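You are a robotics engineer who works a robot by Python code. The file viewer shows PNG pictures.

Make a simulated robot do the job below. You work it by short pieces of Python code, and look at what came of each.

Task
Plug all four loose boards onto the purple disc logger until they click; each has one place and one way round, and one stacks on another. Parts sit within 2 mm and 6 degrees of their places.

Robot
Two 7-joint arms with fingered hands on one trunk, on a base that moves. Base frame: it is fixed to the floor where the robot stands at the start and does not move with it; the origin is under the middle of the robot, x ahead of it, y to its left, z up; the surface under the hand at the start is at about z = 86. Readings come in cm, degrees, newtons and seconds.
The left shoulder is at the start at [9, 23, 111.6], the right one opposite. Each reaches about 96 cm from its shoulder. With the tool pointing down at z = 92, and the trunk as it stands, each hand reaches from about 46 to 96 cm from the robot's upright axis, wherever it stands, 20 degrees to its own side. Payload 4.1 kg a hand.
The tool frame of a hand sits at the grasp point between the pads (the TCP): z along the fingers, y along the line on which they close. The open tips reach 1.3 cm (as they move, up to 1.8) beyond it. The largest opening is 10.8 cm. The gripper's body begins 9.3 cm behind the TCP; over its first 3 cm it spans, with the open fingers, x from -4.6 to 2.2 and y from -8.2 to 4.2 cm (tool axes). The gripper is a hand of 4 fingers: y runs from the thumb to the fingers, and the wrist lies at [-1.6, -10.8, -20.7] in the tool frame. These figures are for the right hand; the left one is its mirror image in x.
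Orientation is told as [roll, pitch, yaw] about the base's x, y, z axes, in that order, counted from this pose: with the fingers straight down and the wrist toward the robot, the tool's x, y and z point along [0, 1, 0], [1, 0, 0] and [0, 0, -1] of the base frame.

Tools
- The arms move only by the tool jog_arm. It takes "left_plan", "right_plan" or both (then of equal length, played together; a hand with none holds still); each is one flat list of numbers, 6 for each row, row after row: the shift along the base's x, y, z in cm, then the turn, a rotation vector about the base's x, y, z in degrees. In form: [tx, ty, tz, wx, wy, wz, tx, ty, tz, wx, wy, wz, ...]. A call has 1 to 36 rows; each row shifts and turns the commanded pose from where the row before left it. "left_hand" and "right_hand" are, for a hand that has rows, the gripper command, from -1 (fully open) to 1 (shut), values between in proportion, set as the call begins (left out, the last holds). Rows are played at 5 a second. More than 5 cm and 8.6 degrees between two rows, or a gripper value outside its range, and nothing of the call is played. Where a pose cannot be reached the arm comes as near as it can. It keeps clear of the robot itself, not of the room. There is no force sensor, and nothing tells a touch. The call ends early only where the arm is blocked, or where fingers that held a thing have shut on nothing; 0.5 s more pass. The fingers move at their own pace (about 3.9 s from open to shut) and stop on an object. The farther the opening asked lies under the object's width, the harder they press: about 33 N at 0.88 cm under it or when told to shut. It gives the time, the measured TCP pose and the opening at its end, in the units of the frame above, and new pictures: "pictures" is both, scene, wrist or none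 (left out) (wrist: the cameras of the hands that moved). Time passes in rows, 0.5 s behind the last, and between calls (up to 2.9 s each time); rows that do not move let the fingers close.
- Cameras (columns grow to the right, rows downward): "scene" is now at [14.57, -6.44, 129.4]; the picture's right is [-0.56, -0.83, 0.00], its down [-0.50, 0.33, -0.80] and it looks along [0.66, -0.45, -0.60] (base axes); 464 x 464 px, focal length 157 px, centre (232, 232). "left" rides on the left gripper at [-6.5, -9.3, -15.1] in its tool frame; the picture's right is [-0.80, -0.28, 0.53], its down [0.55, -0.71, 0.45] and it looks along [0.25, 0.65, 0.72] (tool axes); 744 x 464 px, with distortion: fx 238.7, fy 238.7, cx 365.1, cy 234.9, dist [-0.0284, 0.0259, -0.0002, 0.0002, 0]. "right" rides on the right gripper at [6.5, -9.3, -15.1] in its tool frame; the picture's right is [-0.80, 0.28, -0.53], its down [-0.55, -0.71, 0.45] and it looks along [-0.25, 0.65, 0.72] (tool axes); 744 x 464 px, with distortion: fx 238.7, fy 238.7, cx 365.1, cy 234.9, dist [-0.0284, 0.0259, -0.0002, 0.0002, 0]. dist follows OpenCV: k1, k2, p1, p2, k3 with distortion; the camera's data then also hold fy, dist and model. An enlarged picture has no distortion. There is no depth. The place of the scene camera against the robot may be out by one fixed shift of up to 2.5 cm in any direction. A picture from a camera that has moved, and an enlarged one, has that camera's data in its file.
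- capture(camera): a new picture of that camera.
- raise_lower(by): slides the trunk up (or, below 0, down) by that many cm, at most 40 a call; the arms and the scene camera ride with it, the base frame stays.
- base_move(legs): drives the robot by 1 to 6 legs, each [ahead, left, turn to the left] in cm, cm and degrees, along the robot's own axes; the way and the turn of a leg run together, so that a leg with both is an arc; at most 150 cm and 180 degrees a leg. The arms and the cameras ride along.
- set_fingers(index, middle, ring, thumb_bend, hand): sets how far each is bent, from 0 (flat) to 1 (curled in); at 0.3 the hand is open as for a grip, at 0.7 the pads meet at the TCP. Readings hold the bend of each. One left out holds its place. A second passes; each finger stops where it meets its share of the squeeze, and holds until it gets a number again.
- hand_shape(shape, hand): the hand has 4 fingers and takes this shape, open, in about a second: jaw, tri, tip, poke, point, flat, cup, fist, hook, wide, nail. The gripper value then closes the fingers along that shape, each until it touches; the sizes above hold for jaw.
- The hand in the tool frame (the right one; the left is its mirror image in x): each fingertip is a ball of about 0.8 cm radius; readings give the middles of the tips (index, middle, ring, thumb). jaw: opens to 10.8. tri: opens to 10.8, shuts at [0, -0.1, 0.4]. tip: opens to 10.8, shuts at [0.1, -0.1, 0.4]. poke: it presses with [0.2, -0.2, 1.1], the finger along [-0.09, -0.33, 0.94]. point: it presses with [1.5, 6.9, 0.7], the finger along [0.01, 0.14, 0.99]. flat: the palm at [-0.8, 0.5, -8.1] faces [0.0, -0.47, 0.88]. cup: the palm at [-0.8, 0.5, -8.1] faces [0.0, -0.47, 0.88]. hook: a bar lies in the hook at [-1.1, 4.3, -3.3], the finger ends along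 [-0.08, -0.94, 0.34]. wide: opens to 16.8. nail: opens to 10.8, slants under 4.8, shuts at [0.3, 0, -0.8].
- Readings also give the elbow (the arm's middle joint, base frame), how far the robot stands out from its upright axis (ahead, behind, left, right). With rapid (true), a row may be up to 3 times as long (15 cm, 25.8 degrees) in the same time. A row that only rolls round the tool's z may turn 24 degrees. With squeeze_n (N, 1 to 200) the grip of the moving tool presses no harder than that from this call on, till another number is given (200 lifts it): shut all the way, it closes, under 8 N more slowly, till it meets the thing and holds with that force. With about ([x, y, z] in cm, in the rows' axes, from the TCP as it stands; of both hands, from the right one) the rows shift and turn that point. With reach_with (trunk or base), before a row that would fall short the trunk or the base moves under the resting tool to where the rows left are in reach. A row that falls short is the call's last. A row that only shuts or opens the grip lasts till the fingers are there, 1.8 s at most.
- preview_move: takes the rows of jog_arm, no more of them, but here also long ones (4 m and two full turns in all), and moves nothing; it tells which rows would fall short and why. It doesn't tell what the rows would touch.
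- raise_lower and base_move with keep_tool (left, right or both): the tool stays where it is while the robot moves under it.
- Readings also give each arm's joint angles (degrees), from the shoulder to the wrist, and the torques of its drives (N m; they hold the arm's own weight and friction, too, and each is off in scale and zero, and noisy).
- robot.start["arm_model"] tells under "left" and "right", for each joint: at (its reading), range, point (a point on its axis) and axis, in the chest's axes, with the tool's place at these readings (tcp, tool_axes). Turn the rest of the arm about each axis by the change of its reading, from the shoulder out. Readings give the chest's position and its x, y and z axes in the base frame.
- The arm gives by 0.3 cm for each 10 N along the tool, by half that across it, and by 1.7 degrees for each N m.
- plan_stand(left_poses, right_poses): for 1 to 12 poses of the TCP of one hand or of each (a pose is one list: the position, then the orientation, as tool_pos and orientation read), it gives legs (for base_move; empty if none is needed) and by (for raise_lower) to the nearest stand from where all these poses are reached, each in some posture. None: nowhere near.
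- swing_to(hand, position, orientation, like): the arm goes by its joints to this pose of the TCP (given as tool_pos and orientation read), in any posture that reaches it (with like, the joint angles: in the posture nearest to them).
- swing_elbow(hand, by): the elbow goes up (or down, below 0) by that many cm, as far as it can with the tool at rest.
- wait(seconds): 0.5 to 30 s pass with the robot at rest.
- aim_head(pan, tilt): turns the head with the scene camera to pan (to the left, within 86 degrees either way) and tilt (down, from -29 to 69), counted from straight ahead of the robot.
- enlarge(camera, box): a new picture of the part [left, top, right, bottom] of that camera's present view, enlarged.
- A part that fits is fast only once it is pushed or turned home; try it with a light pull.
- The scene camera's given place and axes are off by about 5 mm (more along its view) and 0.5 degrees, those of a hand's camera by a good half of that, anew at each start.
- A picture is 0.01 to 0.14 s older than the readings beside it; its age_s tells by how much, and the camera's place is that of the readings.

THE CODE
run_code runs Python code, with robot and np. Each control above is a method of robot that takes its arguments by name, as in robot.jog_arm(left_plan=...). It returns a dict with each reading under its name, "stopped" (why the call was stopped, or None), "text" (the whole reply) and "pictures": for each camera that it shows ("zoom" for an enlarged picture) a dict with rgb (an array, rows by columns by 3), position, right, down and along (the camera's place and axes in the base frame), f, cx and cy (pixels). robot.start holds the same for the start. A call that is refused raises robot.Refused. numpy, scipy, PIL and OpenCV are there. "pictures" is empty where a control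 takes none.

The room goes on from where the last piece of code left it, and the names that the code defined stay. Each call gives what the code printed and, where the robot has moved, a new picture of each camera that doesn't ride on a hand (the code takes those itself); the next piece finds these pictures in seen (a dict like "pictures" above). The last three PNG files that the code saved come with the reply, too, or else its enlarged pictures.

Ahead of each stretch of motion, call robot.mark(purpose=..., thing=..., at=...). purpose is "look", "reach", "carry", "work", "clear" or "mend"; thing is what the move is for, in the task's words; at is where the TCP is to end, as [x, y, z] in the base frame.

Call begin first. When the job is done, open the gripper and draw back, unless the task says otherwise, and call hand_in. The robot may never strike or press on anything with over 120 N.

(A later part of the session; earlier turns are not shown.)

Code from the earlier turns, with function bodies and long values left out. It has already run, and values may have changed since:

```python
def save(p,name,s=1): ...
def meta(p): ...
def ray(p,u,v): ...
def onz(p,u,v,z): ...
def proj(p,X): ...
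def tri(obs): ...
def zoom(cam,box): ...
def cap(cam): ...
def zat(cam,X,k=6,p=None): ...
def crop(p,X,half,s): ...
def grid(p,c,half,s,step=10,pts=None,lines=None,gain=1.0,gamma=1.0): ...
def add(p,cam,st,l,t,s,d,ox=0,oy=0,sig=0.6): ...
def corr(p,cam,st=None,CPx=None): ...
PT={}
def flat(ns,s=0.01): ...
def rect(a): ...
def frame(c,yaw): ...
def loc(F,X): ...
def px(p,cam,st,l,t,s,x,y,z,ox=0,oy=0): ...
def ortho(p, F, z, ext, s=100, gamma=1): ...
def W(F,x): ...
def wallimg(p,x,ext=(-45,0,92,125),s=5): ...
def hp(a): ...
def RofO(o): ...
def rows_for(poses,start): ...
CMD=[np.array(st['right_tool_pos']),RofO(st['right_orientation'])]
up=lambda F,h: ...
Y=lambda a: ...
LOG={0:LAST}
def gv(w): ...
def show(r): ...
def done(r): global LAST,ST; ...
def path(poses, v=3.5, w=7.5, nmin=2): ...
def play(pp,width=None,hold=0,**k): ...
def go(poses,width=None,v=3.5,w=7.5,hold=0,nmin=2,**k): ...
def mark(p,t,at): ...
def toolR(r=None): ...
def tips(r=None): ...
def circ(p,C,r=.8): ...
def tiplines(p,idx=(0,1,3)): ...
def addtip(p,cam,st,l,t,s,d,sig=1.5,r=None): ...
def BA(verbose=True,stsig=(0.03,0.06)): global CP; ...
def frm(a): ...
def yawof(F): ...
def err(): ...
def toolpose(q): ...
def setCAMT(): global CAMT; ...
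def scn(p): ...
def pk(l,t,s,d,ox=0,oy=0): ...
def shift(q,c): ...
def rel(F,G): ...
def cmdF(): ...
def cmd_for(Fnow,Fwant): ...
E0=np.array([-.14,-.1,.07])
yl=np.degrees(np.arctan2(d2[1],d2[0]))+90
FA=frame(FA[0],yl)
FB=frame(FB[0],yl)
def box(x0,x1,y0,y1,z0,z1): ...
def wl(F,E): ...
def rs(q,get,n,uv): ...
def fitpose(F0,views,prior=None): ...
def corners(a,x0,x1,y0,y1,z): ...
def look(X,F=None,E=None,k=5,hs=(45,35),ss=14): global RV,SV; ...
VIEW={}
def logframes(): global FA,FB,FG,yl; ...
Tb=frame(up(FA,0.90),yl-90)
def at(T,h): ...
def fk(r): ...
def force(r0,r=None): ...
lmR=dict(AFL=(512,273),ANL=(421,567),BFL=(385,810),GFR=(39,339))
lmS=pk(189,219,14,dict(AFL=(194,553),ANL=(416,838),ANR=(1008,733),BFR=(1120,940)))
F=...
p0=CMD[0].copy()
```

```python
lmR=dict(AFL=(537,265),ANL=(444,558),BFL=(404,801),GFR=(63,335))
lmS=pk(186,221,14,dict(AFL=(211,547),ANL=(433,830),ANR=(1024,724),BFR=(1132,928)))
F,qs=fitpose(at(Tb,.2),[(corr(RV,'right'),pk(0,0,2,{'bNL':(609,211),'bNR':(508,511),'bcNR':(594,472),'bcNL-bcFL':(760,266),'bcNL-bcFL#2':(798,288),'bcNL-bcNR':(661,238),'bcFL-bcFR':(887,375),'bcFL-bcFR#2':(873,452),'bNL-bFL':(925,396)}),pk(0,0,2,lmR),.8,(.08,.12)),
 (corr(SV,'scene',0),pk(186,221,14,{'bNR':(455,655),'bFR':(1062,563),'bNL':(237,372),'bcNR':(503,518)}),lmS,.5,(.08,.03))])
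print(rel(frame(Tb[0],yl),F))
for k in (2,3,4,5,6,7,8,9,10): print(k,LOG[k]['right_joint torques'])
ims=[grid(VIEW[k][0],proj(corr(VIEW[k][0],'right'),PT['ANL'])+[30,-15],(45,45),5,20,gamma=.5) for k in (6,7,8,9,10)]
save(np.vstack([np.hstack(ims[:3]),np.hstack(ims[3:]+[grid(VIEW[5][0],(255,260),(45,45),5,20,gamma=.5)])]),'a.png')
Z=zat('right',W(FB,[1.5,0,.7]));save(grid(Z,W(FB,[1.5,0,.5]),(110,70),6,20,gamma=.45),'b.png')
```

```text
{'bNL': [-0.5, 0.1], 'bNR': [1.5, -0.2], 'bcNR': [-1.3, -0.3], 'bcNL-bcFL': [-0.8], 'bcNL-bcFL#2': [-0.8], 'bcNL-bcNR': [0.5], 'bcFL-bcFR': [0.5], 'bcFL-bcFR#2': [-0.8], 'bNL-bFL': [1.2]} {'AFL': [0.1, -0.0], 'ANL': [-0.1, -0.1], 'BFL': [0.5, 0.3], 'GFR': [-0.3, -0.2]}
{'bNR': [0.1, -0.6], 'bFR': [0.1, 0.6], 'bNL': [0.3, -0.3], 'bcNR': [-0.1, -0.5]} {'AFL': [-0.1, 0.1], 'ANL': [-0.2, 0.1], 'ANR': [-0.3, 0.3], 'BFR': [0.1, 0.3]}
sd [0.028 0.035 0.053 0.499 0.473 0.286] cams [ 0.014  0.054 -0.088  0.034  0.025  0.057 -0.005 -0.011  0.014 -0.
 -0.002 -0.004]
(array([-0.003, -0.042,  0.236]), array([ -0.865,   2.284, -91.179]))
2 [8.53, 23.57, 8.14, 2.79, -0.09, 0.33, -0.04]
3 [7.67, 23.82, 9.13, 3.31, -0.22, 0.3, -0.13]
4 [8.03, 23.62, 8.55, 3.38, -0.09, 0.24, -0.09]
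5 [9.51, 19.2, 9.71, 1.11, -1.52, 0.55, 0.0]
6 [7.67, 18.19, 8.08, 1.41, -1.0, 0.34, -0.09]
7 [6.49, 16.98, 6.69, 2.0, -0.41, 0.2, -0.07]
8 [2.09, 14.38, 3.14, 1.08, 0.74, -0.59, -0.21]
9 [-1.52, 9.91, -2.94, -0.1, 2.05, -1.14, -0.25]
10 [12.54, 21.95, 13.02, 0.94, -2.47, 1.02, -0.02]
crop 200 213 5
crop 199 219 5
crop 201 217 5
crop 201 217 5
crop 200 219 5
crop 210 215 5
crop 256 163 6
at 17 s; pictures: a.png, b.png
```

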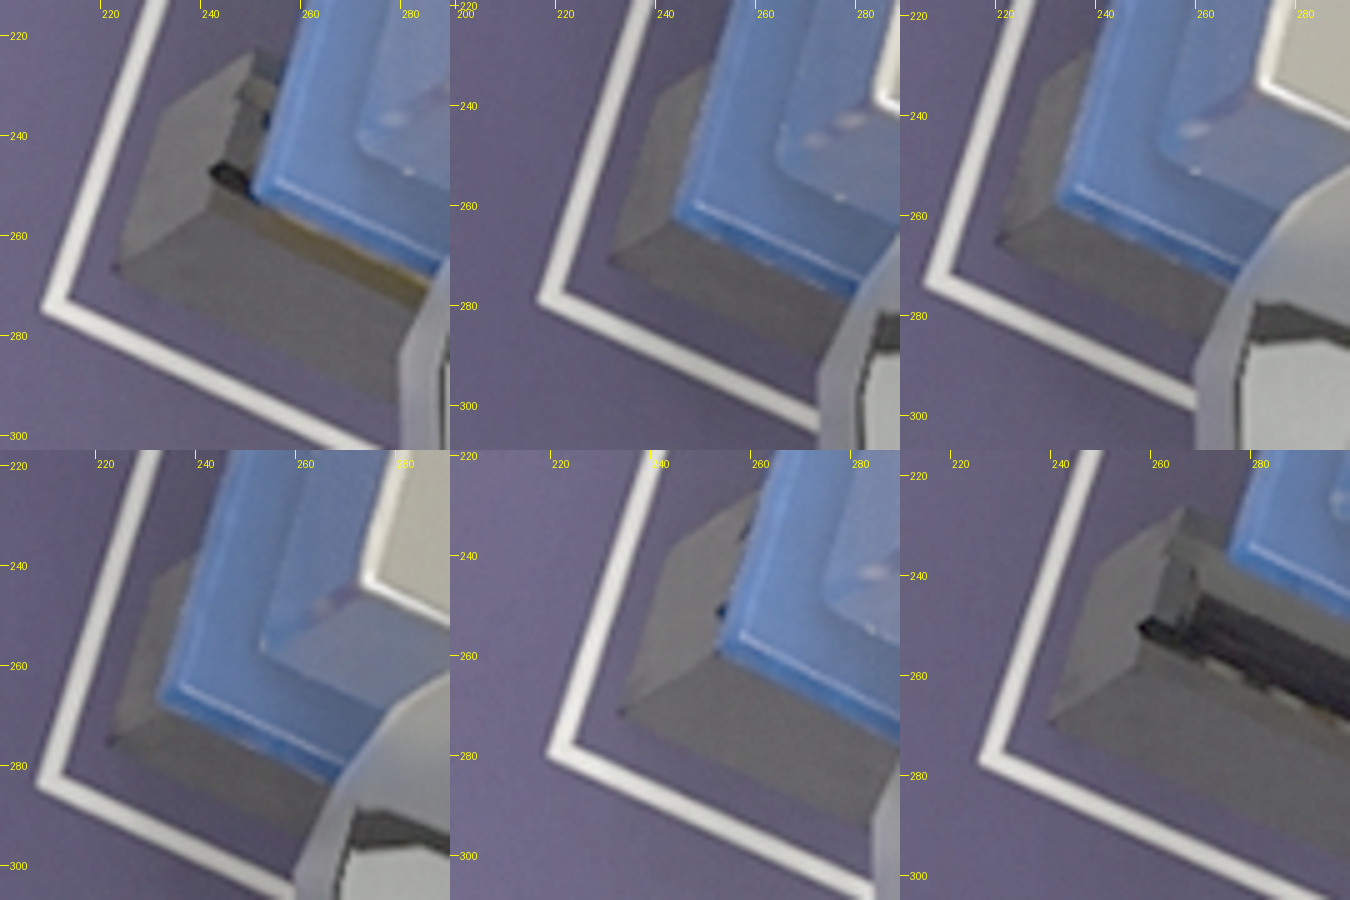

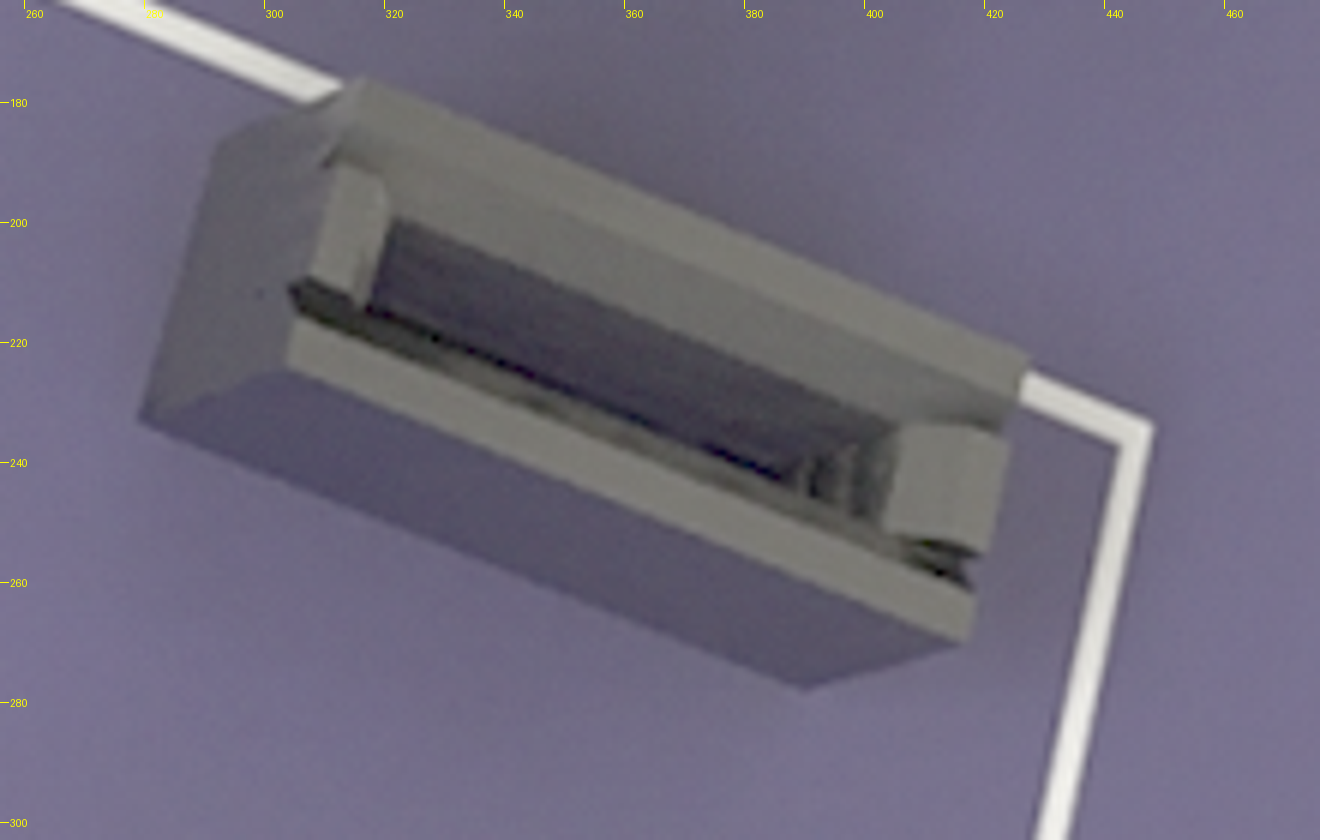

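```python
play([(CMD[0]+[0,0,d],CMD[1]) for d in (.15,.3)])
print('F',force(LOG[5]),'err',err())
look(up(FA,1))
```

```text
ST 11 t 18.3 stopped None
 pos [55.57, -53.86, 90.9] ori [0.5, -2.1, -22.3] | cmd [ 55.684 -53.858  90.75 ] [  0.705  -2.267 -22.402]
 w 1.6 bend [0.66, 0.65, 1.0, 0.61] tips [[0.89, 1.24, 0.48], [-1.05, 1.51, 0.38], [-2.72, -0.55, -7.13], [-0.06, -1.94, 0.26]]
 q [5.5, 88.4, -5.4, 122.0, 54.6, -69.5, 62.4] tau [10.22, 19.06, 9.61, 0.78, -1.44, 0.55, -0.1] elbow [11.52, -61.98, 107.55] chest [0.29, -0.19, 108.42]
F [-0.362  0.191  0.245] err [-0.114 -0.002  0.15 ]
crop 0 0 2
crop 186 219 14
at 18 s; pictures: scene, a.png, b.png
```

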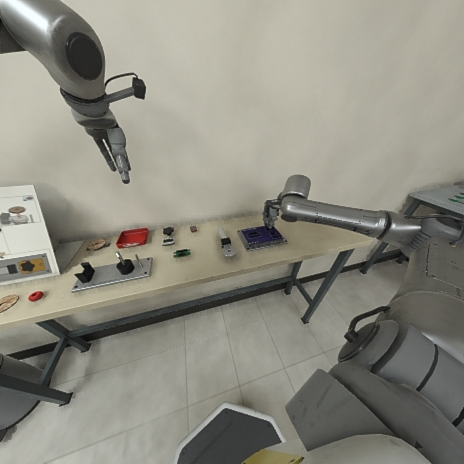

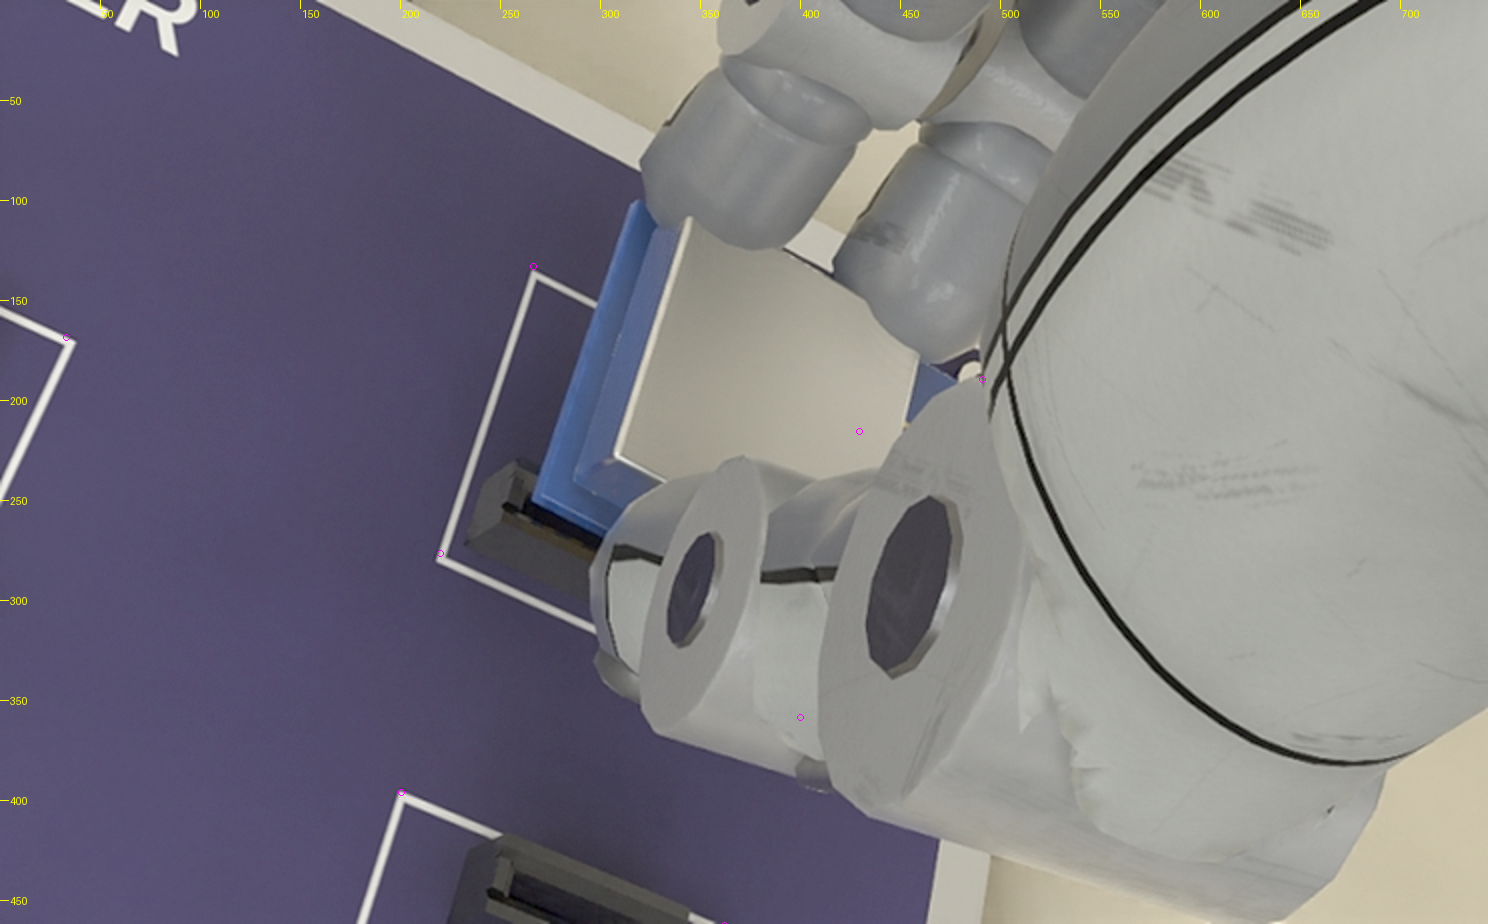

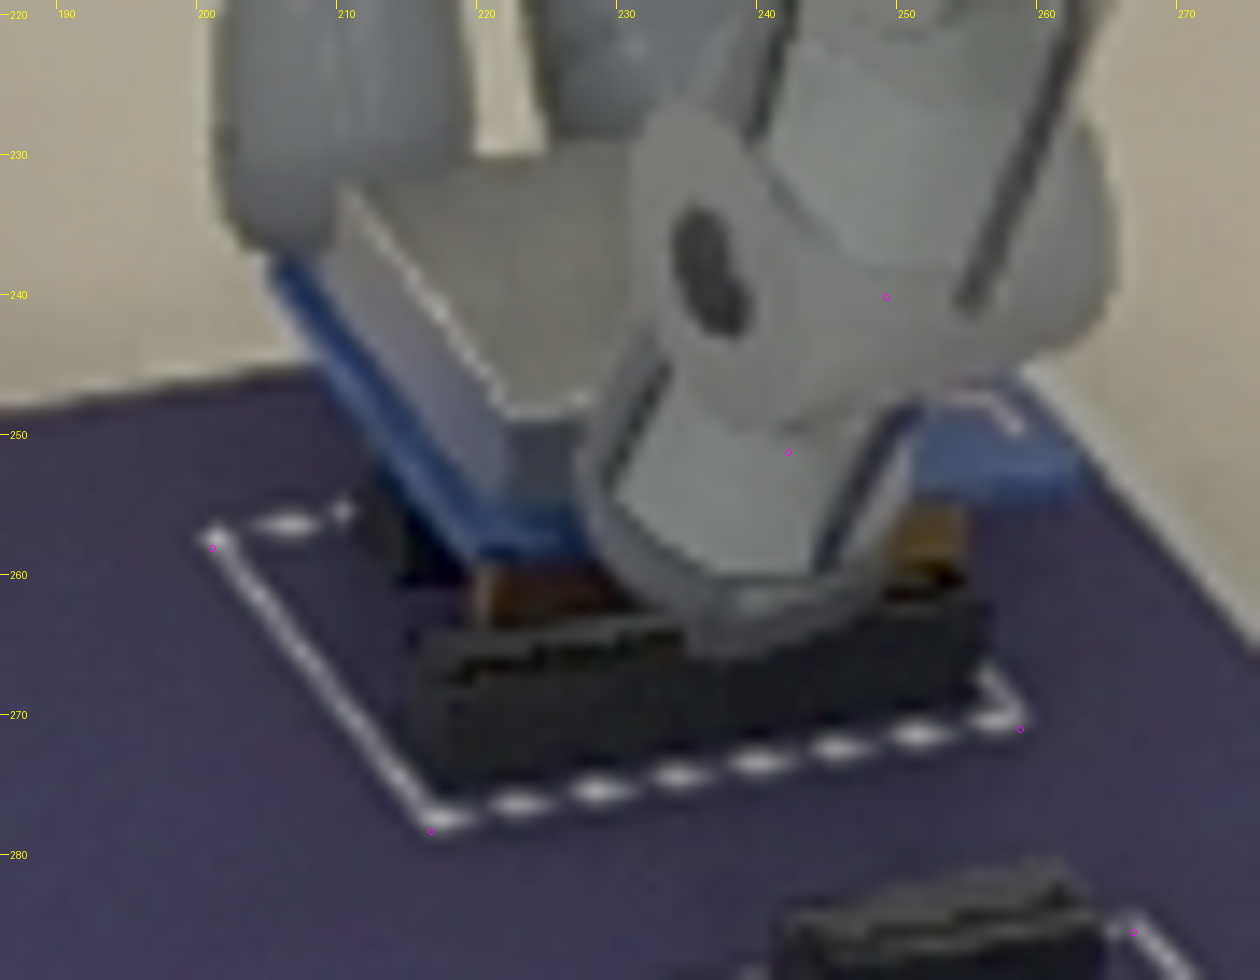

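```python
lmR=dict(AFL=(534,273),ANL=(441,559),BFL=(403,796),GFR=(71,343))
lmS=pk(186,219,14,dict(AFL=(211,534),ANL=(432,823),ANR=(1022,714),BFR=(1130,915)))
F,qs=fitpose(at(Tb,.8),[(corr(RV,'right'),pk(0,0,2,{'bNL':(638,199),'bNR':(533,497),'bcNR':(616,455),'bcNL-bcFL':(782,249),'bcNL-bcFL#2':(832,278),'bcNL-bcNR':(688,227),'bcFL-bcFR':(917,365),'bcFL-bcFR#2':(906,418),'bNL-bFL':(948,376)}),pk(0,0,2,lmR),.8,(.08,.12)),
 (corr(SV,'scene',0),pk(186,219,14,{'bNR':(470,548),'bFR':(1088,466),'bNL':(270,262),'bcNR':(509,414)}),lmS,.5,(.08,.03))])
print(rel(frame(Tb[0],yl),F));Fcur=F
c=cmd_for(Fcur,at(Tb,.14));print(c[0],c[1].as_euler('xyz',degrees=True))
```

```text
{'bNL': [-0.2, -0.4], 'bNR': [1.1, -0.8], 'bcNR': [-0.9, 0.4], 'bcNL-bcFL': [-0.6], 'bcNL-bcFL#2': [-0.5], 'bcNL-bcNR': [0.1], 'bcFL-bcFR': [0.4], 'bcFL-bcFR#2': [-0.2], 'bNL-bFL': [0.1]} {'AFL': [0.1, -0.5], 'ANL': [0.5, -0.1], 'BFL': [0.2, 0.4], 'GFR': [-0.7, -0.1]}
{'bNR': [0.1, -0.0], 'bFR': [0.1, -0.2], 'bNL': [-0.4, 0.1], 'bcNR': [0.4, -0.2]} {'AFL': [-0.0, 0.2], 'ANL': [-0.1, -0.3], 'ANR': [-0.2, 0.2], 'BFR': [0.2, 0.3]}
sd [0.026 0.032 0.049 0.455 0.456 0.268] cams [ 0.006  0.042  0.06  -0.01  -0.03   0.036 -0.021 -0.012  0.006 -0.001
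  0.002 -0.003]
(array([-0.11 , -0.022,  0.94 ]), array([ -0.325,   0.598, -92.222]))
[ 55.785 -53.842  89.948] [  0.122  -2.618 -20.156]
at 18 s; pictures: none, as the robot has not moved
```

```python
Tb2=(W(FA,[-.025,.035,.9+.15]),Tb[1])
pp=[cmd_for(Fcur,at(Tb2,h)) for h in (1.3,1.7,1.7,1.3,.95,.7,.45,.2,-.1,-.5,-.9,-1.2)]
mark('work','blue board',cmd_for(Fcur,Tb2)[0])
z0=cmd_for(Fcur,Tb2)[0][2]
play(pp,hold=1)
print('z0',z0,'F',force(LOG[5]),'err',err())
look(up(FA,1))
```

```text
ST 12 t 21.4 stopped None
 pos [55.53, -53.72, 90.0] ori [-0.2, -3.0, -20.2] | cmd [ 55.772 -53.801  88.758] [  0.122  -2.618 -20.156]
 w 1.68 bend [0.66, 0.66, 1.0, 0.6] tips [[1.03, 1.29, 0.35], [-0.98, 1.35, 0.36], [-2.72, -0.55, -7.13], [-0.19, -2.11, 0.3]]
 q [5.2, 87.3, -6.5, 121.4, 53.0, -67.7, 60.2] tau [1.26, 12.65, 0.29, -0.21, 1.06, -0.56, -0.19] elbow [11.65, -62.05, 106.82] chest [0.17, -0.03, 108.63]
z0 89.95820364226968 F [-3.52   1.033 21.081] err [-0.242  0.081  1.242]
crop 0 0 2
crop 189 219 14
at 21 s; pictures: scene, a.png, b.png
```

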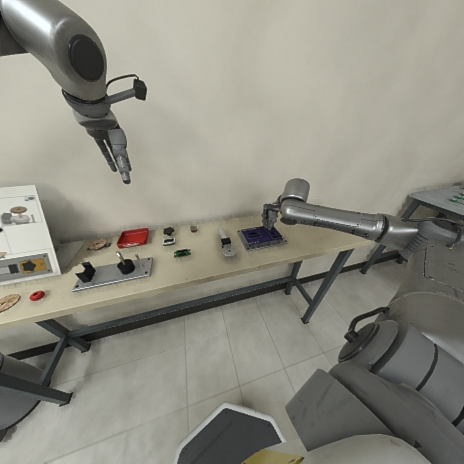

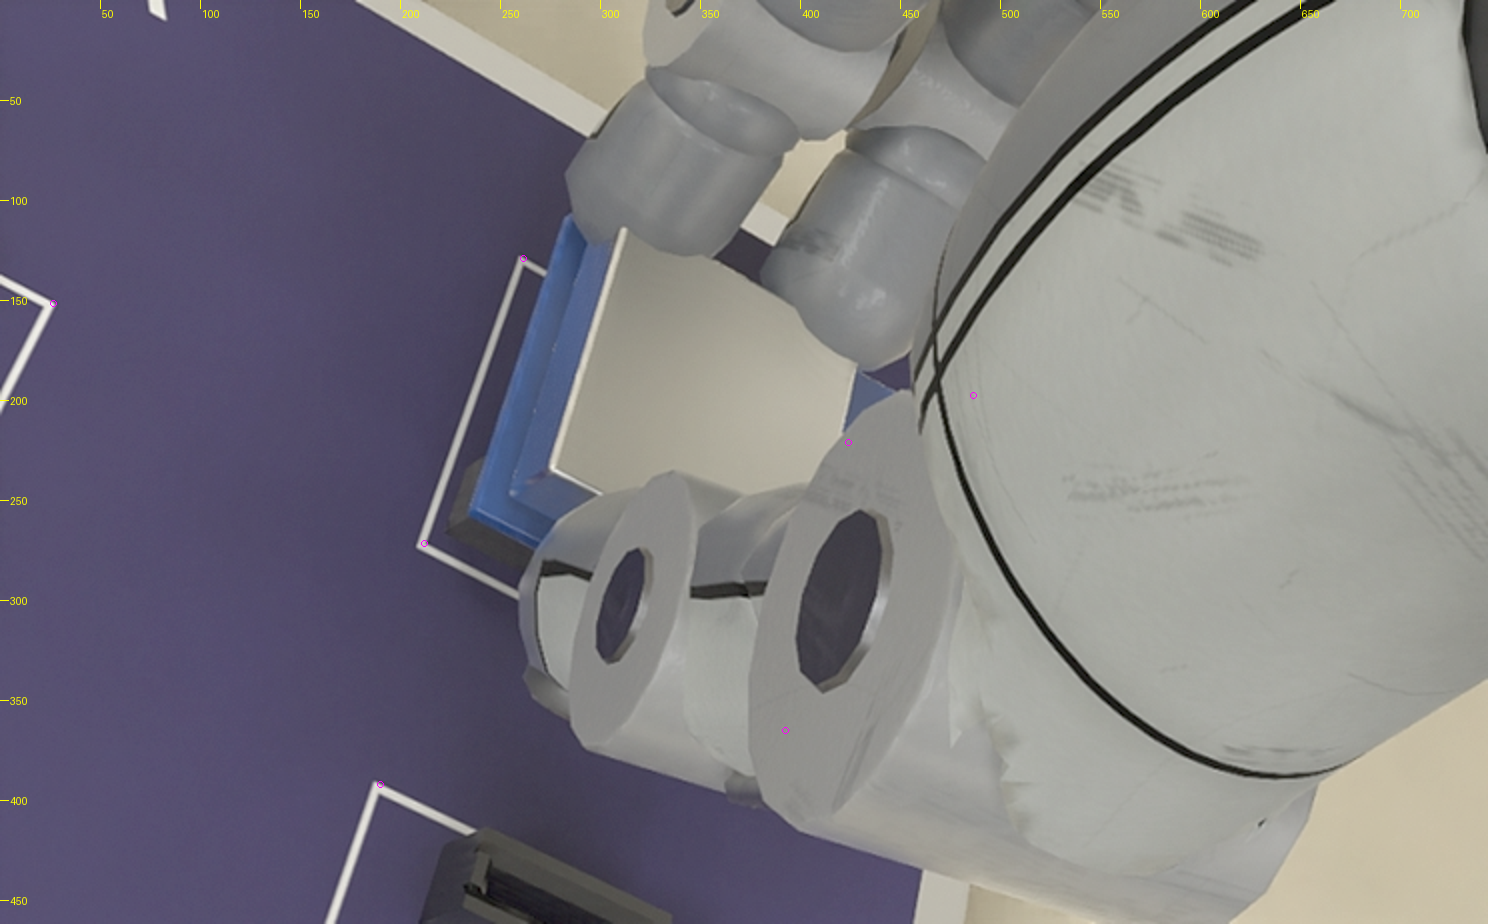

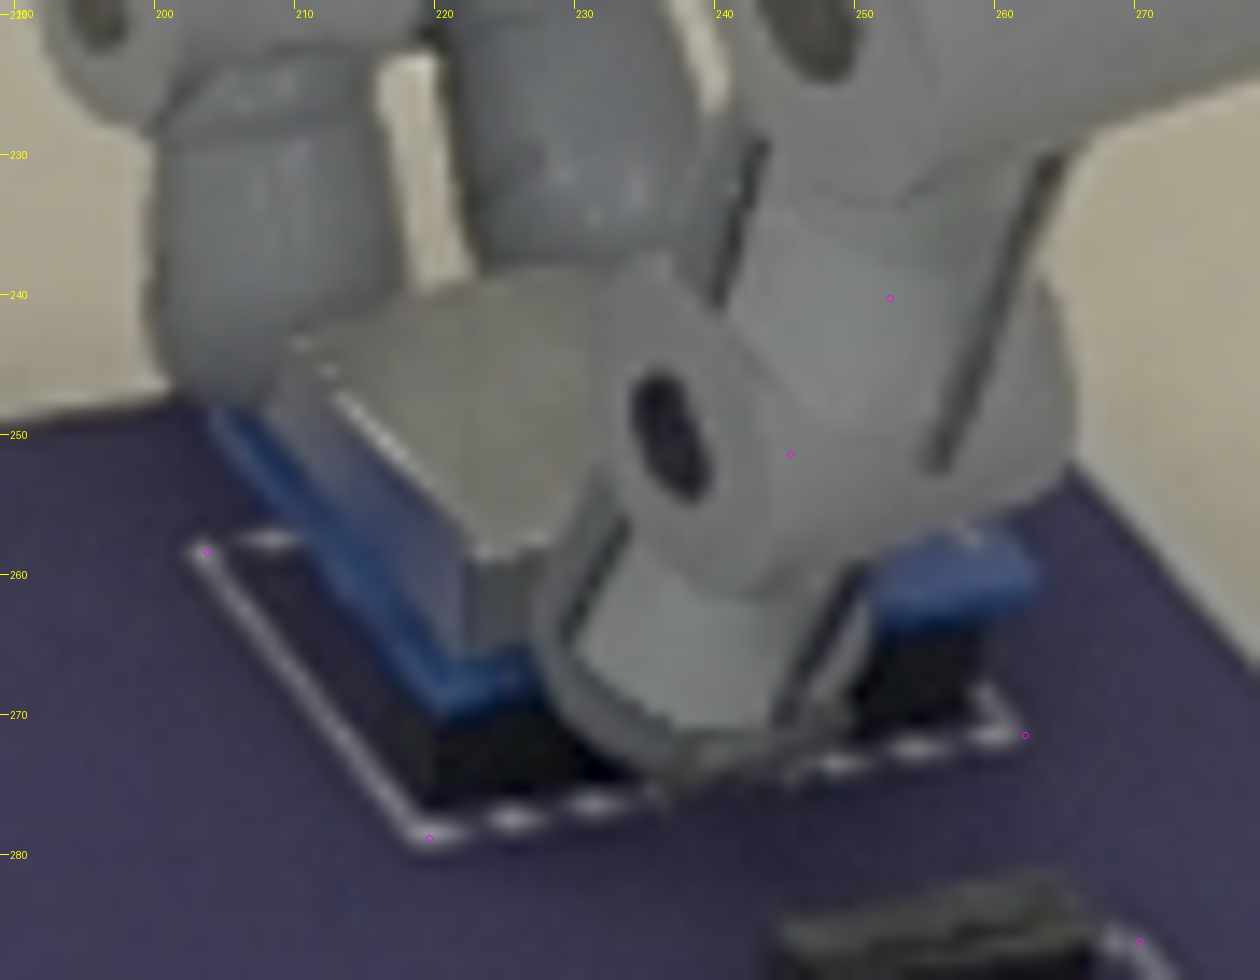

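```python
p0=CMD[0].copy()
play([(np.r_[p0[:2]+[-.05,0],z],CMD[1]) for z in (89.4,89.9,90.1,90.25)])
print('F',force(LOG[5]),'err',err())
look(up(FA,1))
```

```text
ST 13 t 22.7 stopped None
 pos [55.58, -53.75, 90.25] ori [-0.2, -2.4, -20.4] | cmd [ 55.722 -53.801  90.25 ] [  0.122  -2.618 -20.156]
 w 1.63 bend [0.66, 0.65, 1.0, 0.61] tips [[0.98, 1.26, 0.37], [-0.89, 1.58, 0.34], [-2.72, -0.55, -7.13], [-0.19, -2.11, 0.3]]
 q [4.9, 87.9, -5.7, 121.9, 53.9, -68.2, 60.6] tau [11.2, 19.34, 10.8, 1.45, -2.0, 0.89, -0.06] elbow [10.99, -62.14, 107.11] chest [0.46, -0.29, 108.51]
F [-0.91  -0.379 -2.437] err [-0.142  0.051  0.   ]
crop 0 0 2
crop 186 221 14
at 23 s; pictures: scene, a.png, b.png
```

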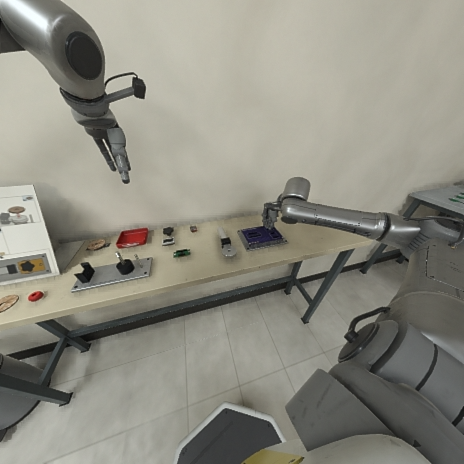

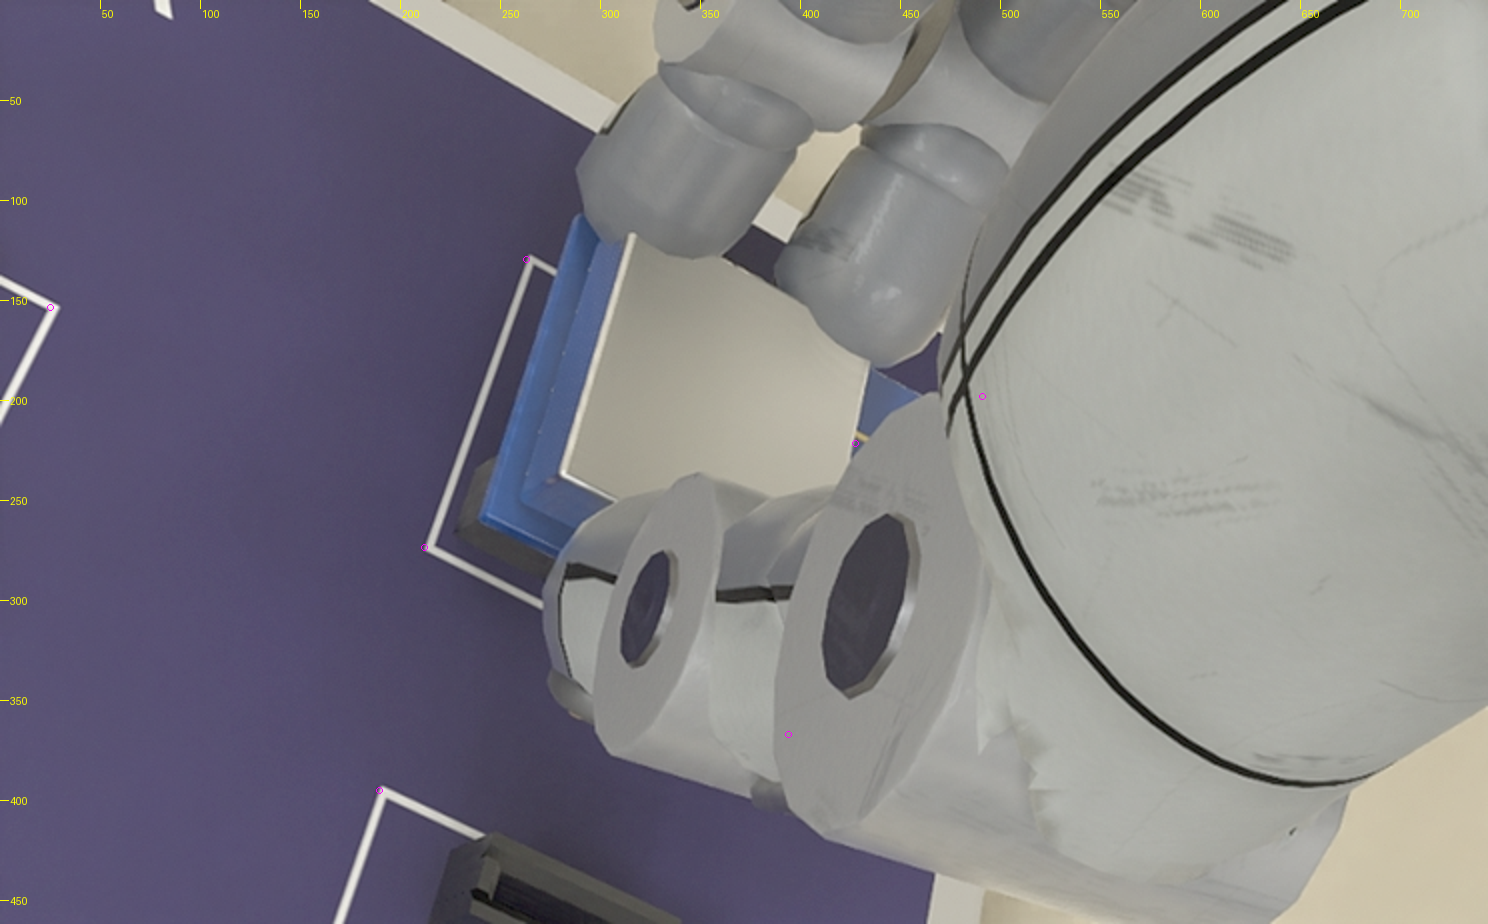

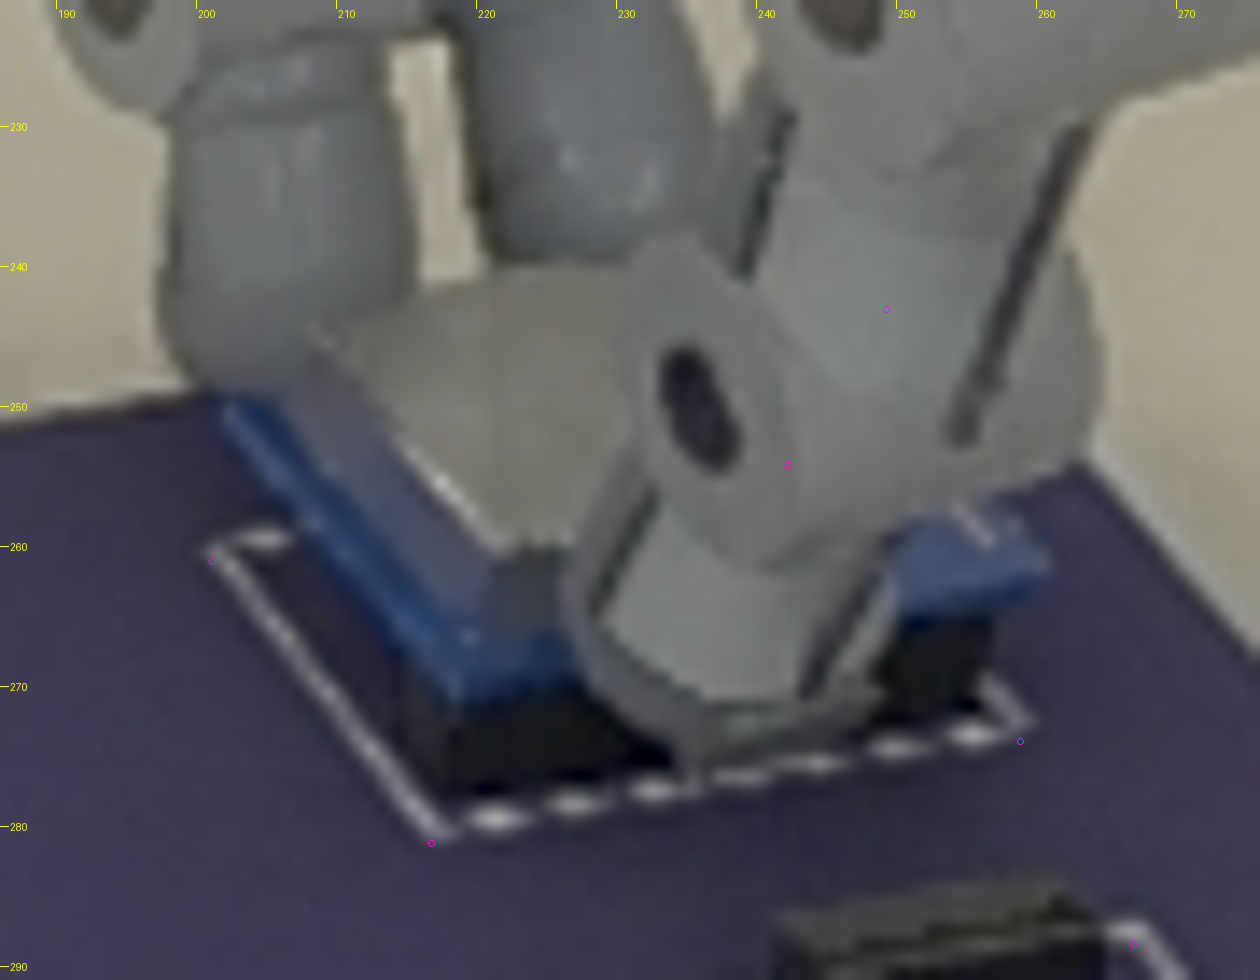

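```python
PT['rFL']=PT['rFR']+PT['rNL']-PT['rNR']
Fg=frm('g');rect('g')
p0=CMD[0].copy()
mark('clear','blue board',p0+[0,0,3])
play([(p0-[0,0,.15],CMD[1])],width=3.6,hold=2)
mark('reach','green board',up(Fg,.4))
go([(p0+[0,0,2.2],CMD[1])],v=1.5)
Sblue=zat('scene',up(FA,1));Rblue=zat('right',up(FA,1),k=5)
go([(p0+[0.7,4,5],[0,0,-10]),(up(Fg,7.5)+[-.6,-3,0],[0,0,66]),(up(Fg,4.2)-E0,[0,0,yawof(Fg)+90])],width=8.0,v=4)
print(loc(Fg,tips()))
Rp=cap('right'); RV=zat('right',Fg[0],k=4,p=Rp); LV=zat('left',up(Fg,1),k=6)
gp=[PT[n] for n in PT if n[0] in 'gdr']
save(grid(corr(RV,'right'),(372,231),(372,231),2,50,pts=gp,gamma=.7),'a.png')
save(grid(corr(LV,'left',0),(372,231),(372,231),2,50,pts=gp,gamma=.7),'b.png')
save(np.hstack([grid(scn(Sblue),up(FA,1),(45,40),9,10,gamma=.65),grid(corr(Rblue,'right'),up(FA,1),(120,120),3,20,gamma=.65)]),'c.png')
```

```text
g c [ 62.863 -15.577  87.006] LR 6.399 NF 3.178 yaw -17.95 -17.96
ST 14 t 23.8 stopped None
 pos [55.58, -53.72, 90.29] ori [0.0, -2.5, -20.3] | cmd [ 55.722 -53.801  90.1  ] [  0.122  -2.618 -20.156]
 w 3.51 bend [0.58, 0.58, 0.99, 0.55] tips [[1.02, 2.35, 0.41], [-0.88, 2.35, 0.37], [-2.69, -0.57, -6.71], [-0.28, -2.84, 0.26]]
 q [4.8, 87.9, -5.7, 121.9, 53.8, -68.1, 60.5] tau [10.4, 19.05, 9.54, 0.81, -1.48, 0.58, -0.13] elbow [10.99, -62.14, 107.11] chest [0.43, -0.25, 108.52]
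ST 15 t 25.1 stopped None
 pos [55.59, -53.79, 92.5] ori [0.0, -2.5, -20.3] | cmd [ 55.722 -53.801  92.45 ] [  0.122  -2.618 -20.156]
 w 3.73 bend [0.57, 0.57, 0.95, 0.56] tips [[0.89, 2.53, 0.42], [-0.89, 2.43, 0.36], [-2.71, -0.78, -5.99], [-0.16, -2.7, 0.29]]
 q [5.8, 89.8, -3.9, 122.0, 57.1, -69.2, 60.0] tau [9.2, 19.58, 9.48, 1.02, -1.39, 0.42, -0.07] elbow [11.41, -62.01, 108.52] chest [0.44, -0.26, 108.52]
ST 16 t 28.5 stopped None
 pos [62.77, -15.54, 91.42] ori [0.0, -0.1, 72.1] | cmd [ 63.003 -15.477  91.136] [ 0.     0.    72.048]
 w 8.04 bend [0.4, 0.41, 0.95, 0.4] tips [[1.05, 4.67, 0.42], [-0.83, 4.66, 0.35], [-2.71, -0.78, -5.99], [-0.53, -4.81, 0.27]]
 q [55.5, 52.2, -34.5, 110.5, 88.2, -77.8, -11.1] tau [20.9, 9.72, 8.99, 2.91, -0.89, 0.91, -0.06] elbow [37.26, -47.84, 100.22] chest [0.54, -0.09, 108.36]
[[-1.154  4.676  4.002]
 [ 0.726  4.668  4.072]
 [ 2.61  -0.782 10.403]
 [ 0.434 -4.803  4.135]]
crop 0 0 2
crop 0 0 2
crop 186 216 9
crop 241 106 3
at 28 s; pictures: scene, a.png, b.png, c.png
```

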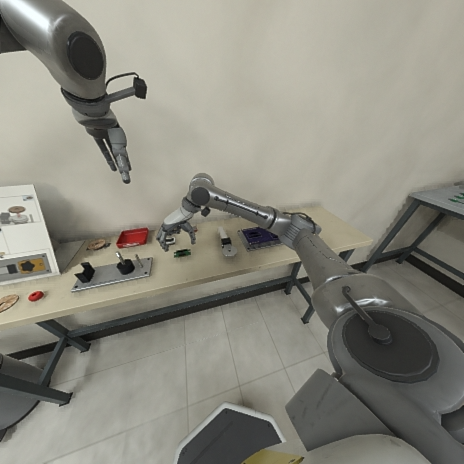

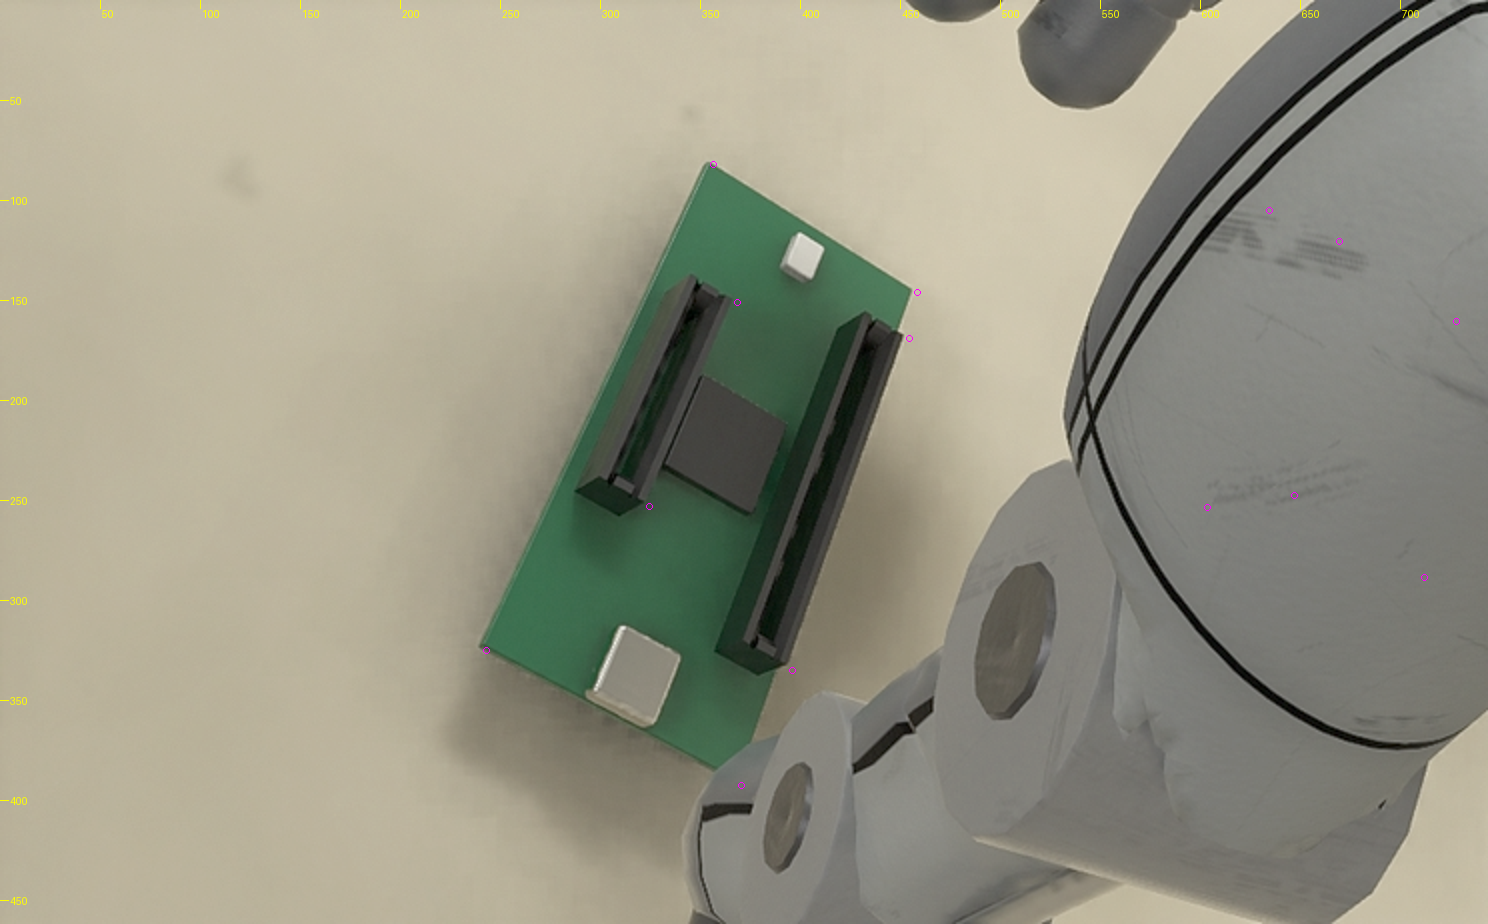

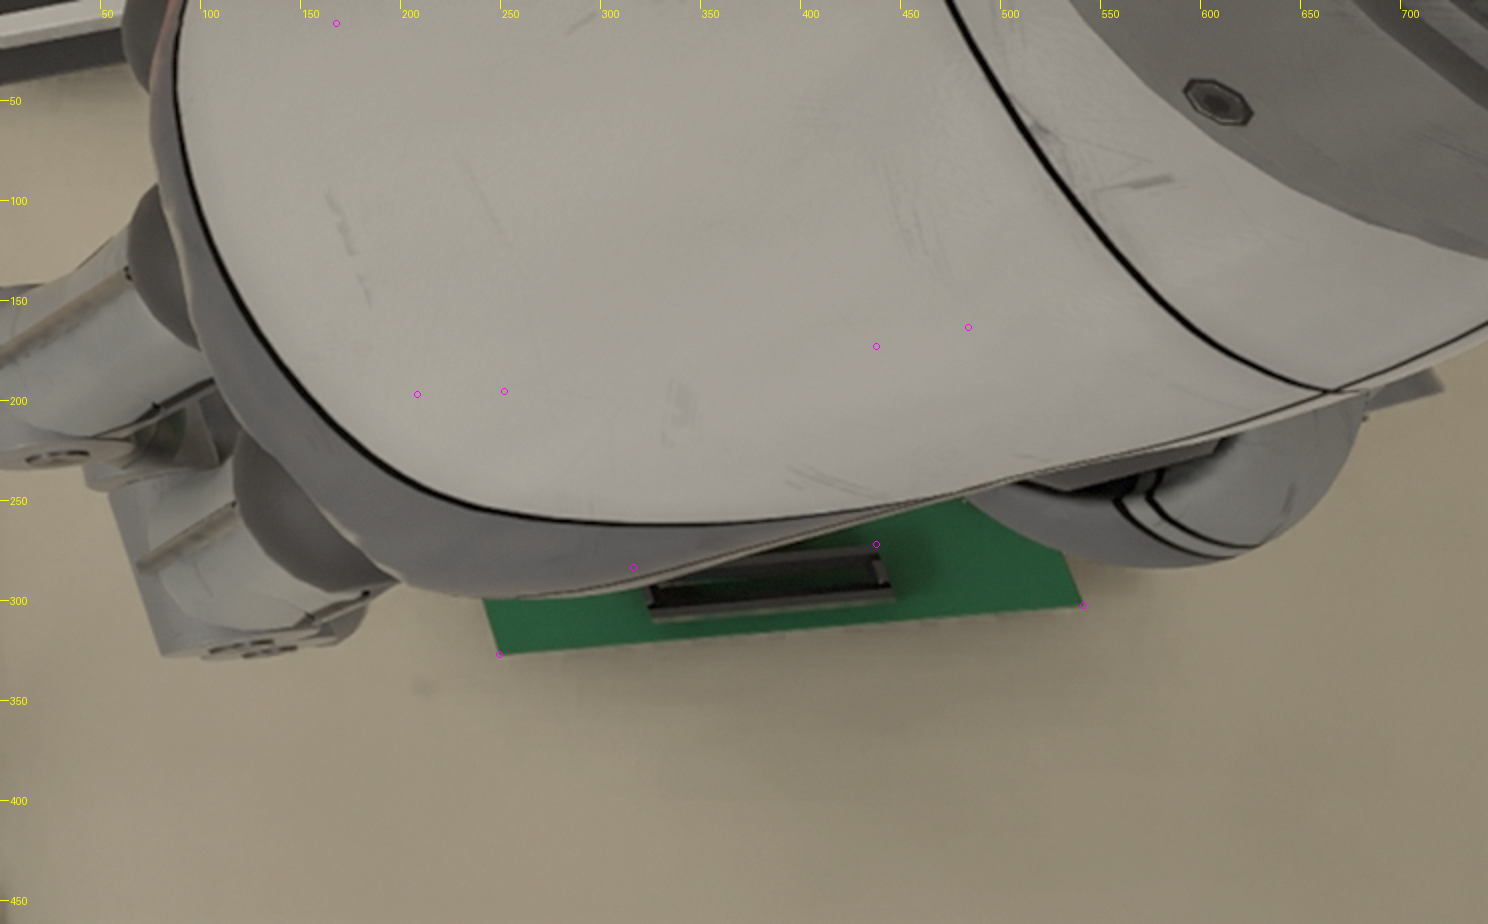

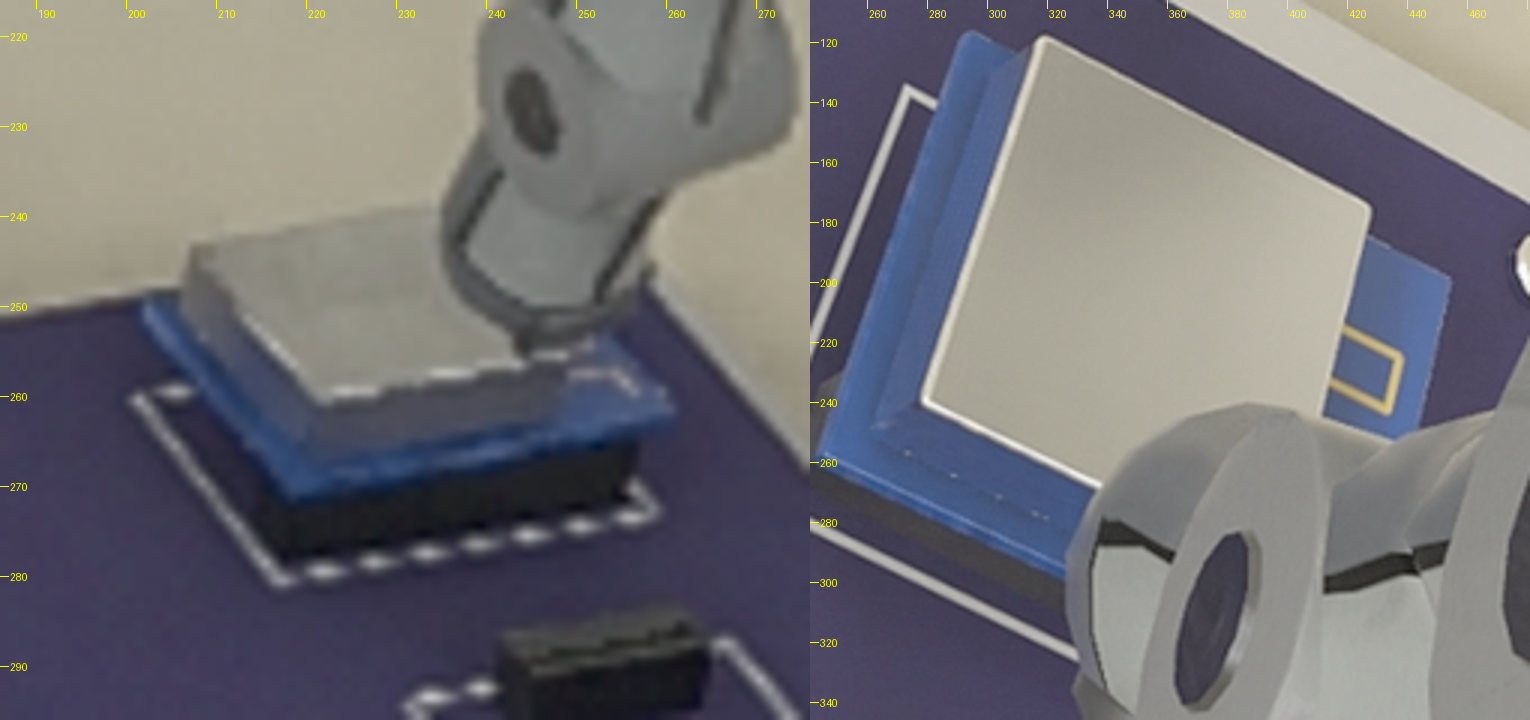

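```python
add(RV,'right',16,0,0,2,dict(gNL=(710,161),gFL=(913,289),gNR=(482,645),gsLFL=(904,335),gsSFL=(732,298),gsSFR=(643,500),gsLFR=(787,663)),sig=.7)
BA(stsig=(.06,.1));Fg=frm('g');rect('g');logframes()
tp=toolpose(corr(RV,'right',16));print(tp[0]-CMD[0],err())
e=(tp[0]-CMD[0]+err())/2
tgt=W(Fg,[-.08,.1,.42])
go([(tgt-e,[0,0,yawof(Fg)+90])],v=1.5,width=7.4)
print(loc(Fg,tips()),force(LOG[16]))
Rp=cap('right'); RV=zat('right',Fg[0],k=4,p=Rp); SV=zat('scene',up(Fg,1))
gp=[PT[n] for n in PT if n[0] in 'g']
save(grid(corr(RV,'right'),(372,231),(372,231),2,50,pts=gp,gamma=.7),'a.png')
save(grid(corr(SV,'scene',0),up(Fg,1),(100,50),7,10,pts=gp,gamma=.7),'b.png')
```

```text
cost 25.16467230782295 176
left [ 0.031 -0.119 -0.277  0.336  0.192  0.155]
right [ 0.227 -0.086 -0.338 -0.11   0.038  0.059]
scene [ 0.447 -1.777  0.135 -0.102 -0.311 -0.415]
('left', 0) [-0.005 -0.009  0.012 -0.014 -0.012 -0.045]
('right', 0) [ 0.014  0.016 -0.033  0.006  0.025  0.014]
('right', 16) [ 0.004 -0.002  0.025  0.008 -0.006  0.02 ]
('right', 2) [-0.021  0.017  0.022  0.031  0.015 -0.011]
('right', 3) [-0.042 -0.052 -0.068 -0.065  0.06   0.025]
('right', 5) [-0.     0.057 -0.028  0.05   0.009  0.002]
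('right', 6) [-0.001 -0.03   0.033 -0.026 -0.008 -0.011]
('scene', 0) [ 0.001 -0.002  0.002 -0.002  0.006  0.019]
tip right [ 0.658 -0.233]
tip right [2.185 0.858]
tip right [-2.318 -2.618]
tip scene [0.943 1.301]
tip scene [-0.24  -0.238]
g c [ 62.822 -15.518  86.985] LR 6.404 NF 3.177 yaw -17.9 -17.89
-17.53901284616387 [ 55.139 -54.151  88.228] [ 50.178 -52.584  88.227] [ 55.193 -45.35   88.227]
[-0.273 -0.029  0.16 ] [-0.233 -0.063  0.284]
ST 17 t 29.9 stopped None
 pos [62.98, -15.38, 87.25] ori [0.0, -0.2, 72.0] | cmd [ 63.029 -15.352  87.183] [ 0.     0.    72.104]
 w 7.35 bend [0.42, 0.43, 0.95, 0.43] tips [[0.99, 4.53, 0.36], [-0.93, 4.56, 0.4], [-2.68, -0.77, -5.89], [-0.48, -4.34, 0.33]]
 q [52.1, 51.0, -36.3, 110.2, 84.9, -75.1, -12.8] tau [19.83, 9.58, 8.98, 4.12, -0.85, 0.91, -0.1] elbow [36.2, -48.03, 97.87] chest [0.53, -0.09, 108.36]
[[-0.873  4.713 -0.079]
 [ 1.047  4.74  -0.119]
 [ 2.787 -0.616  6.152]
 [ 0.58  -4.16  -0.08 ]] [ 0.944 -0.346 -0.035]
crop 0 0 2
crop 128 205 7
at 30 s; pictures: scene, a.png, b.png
```

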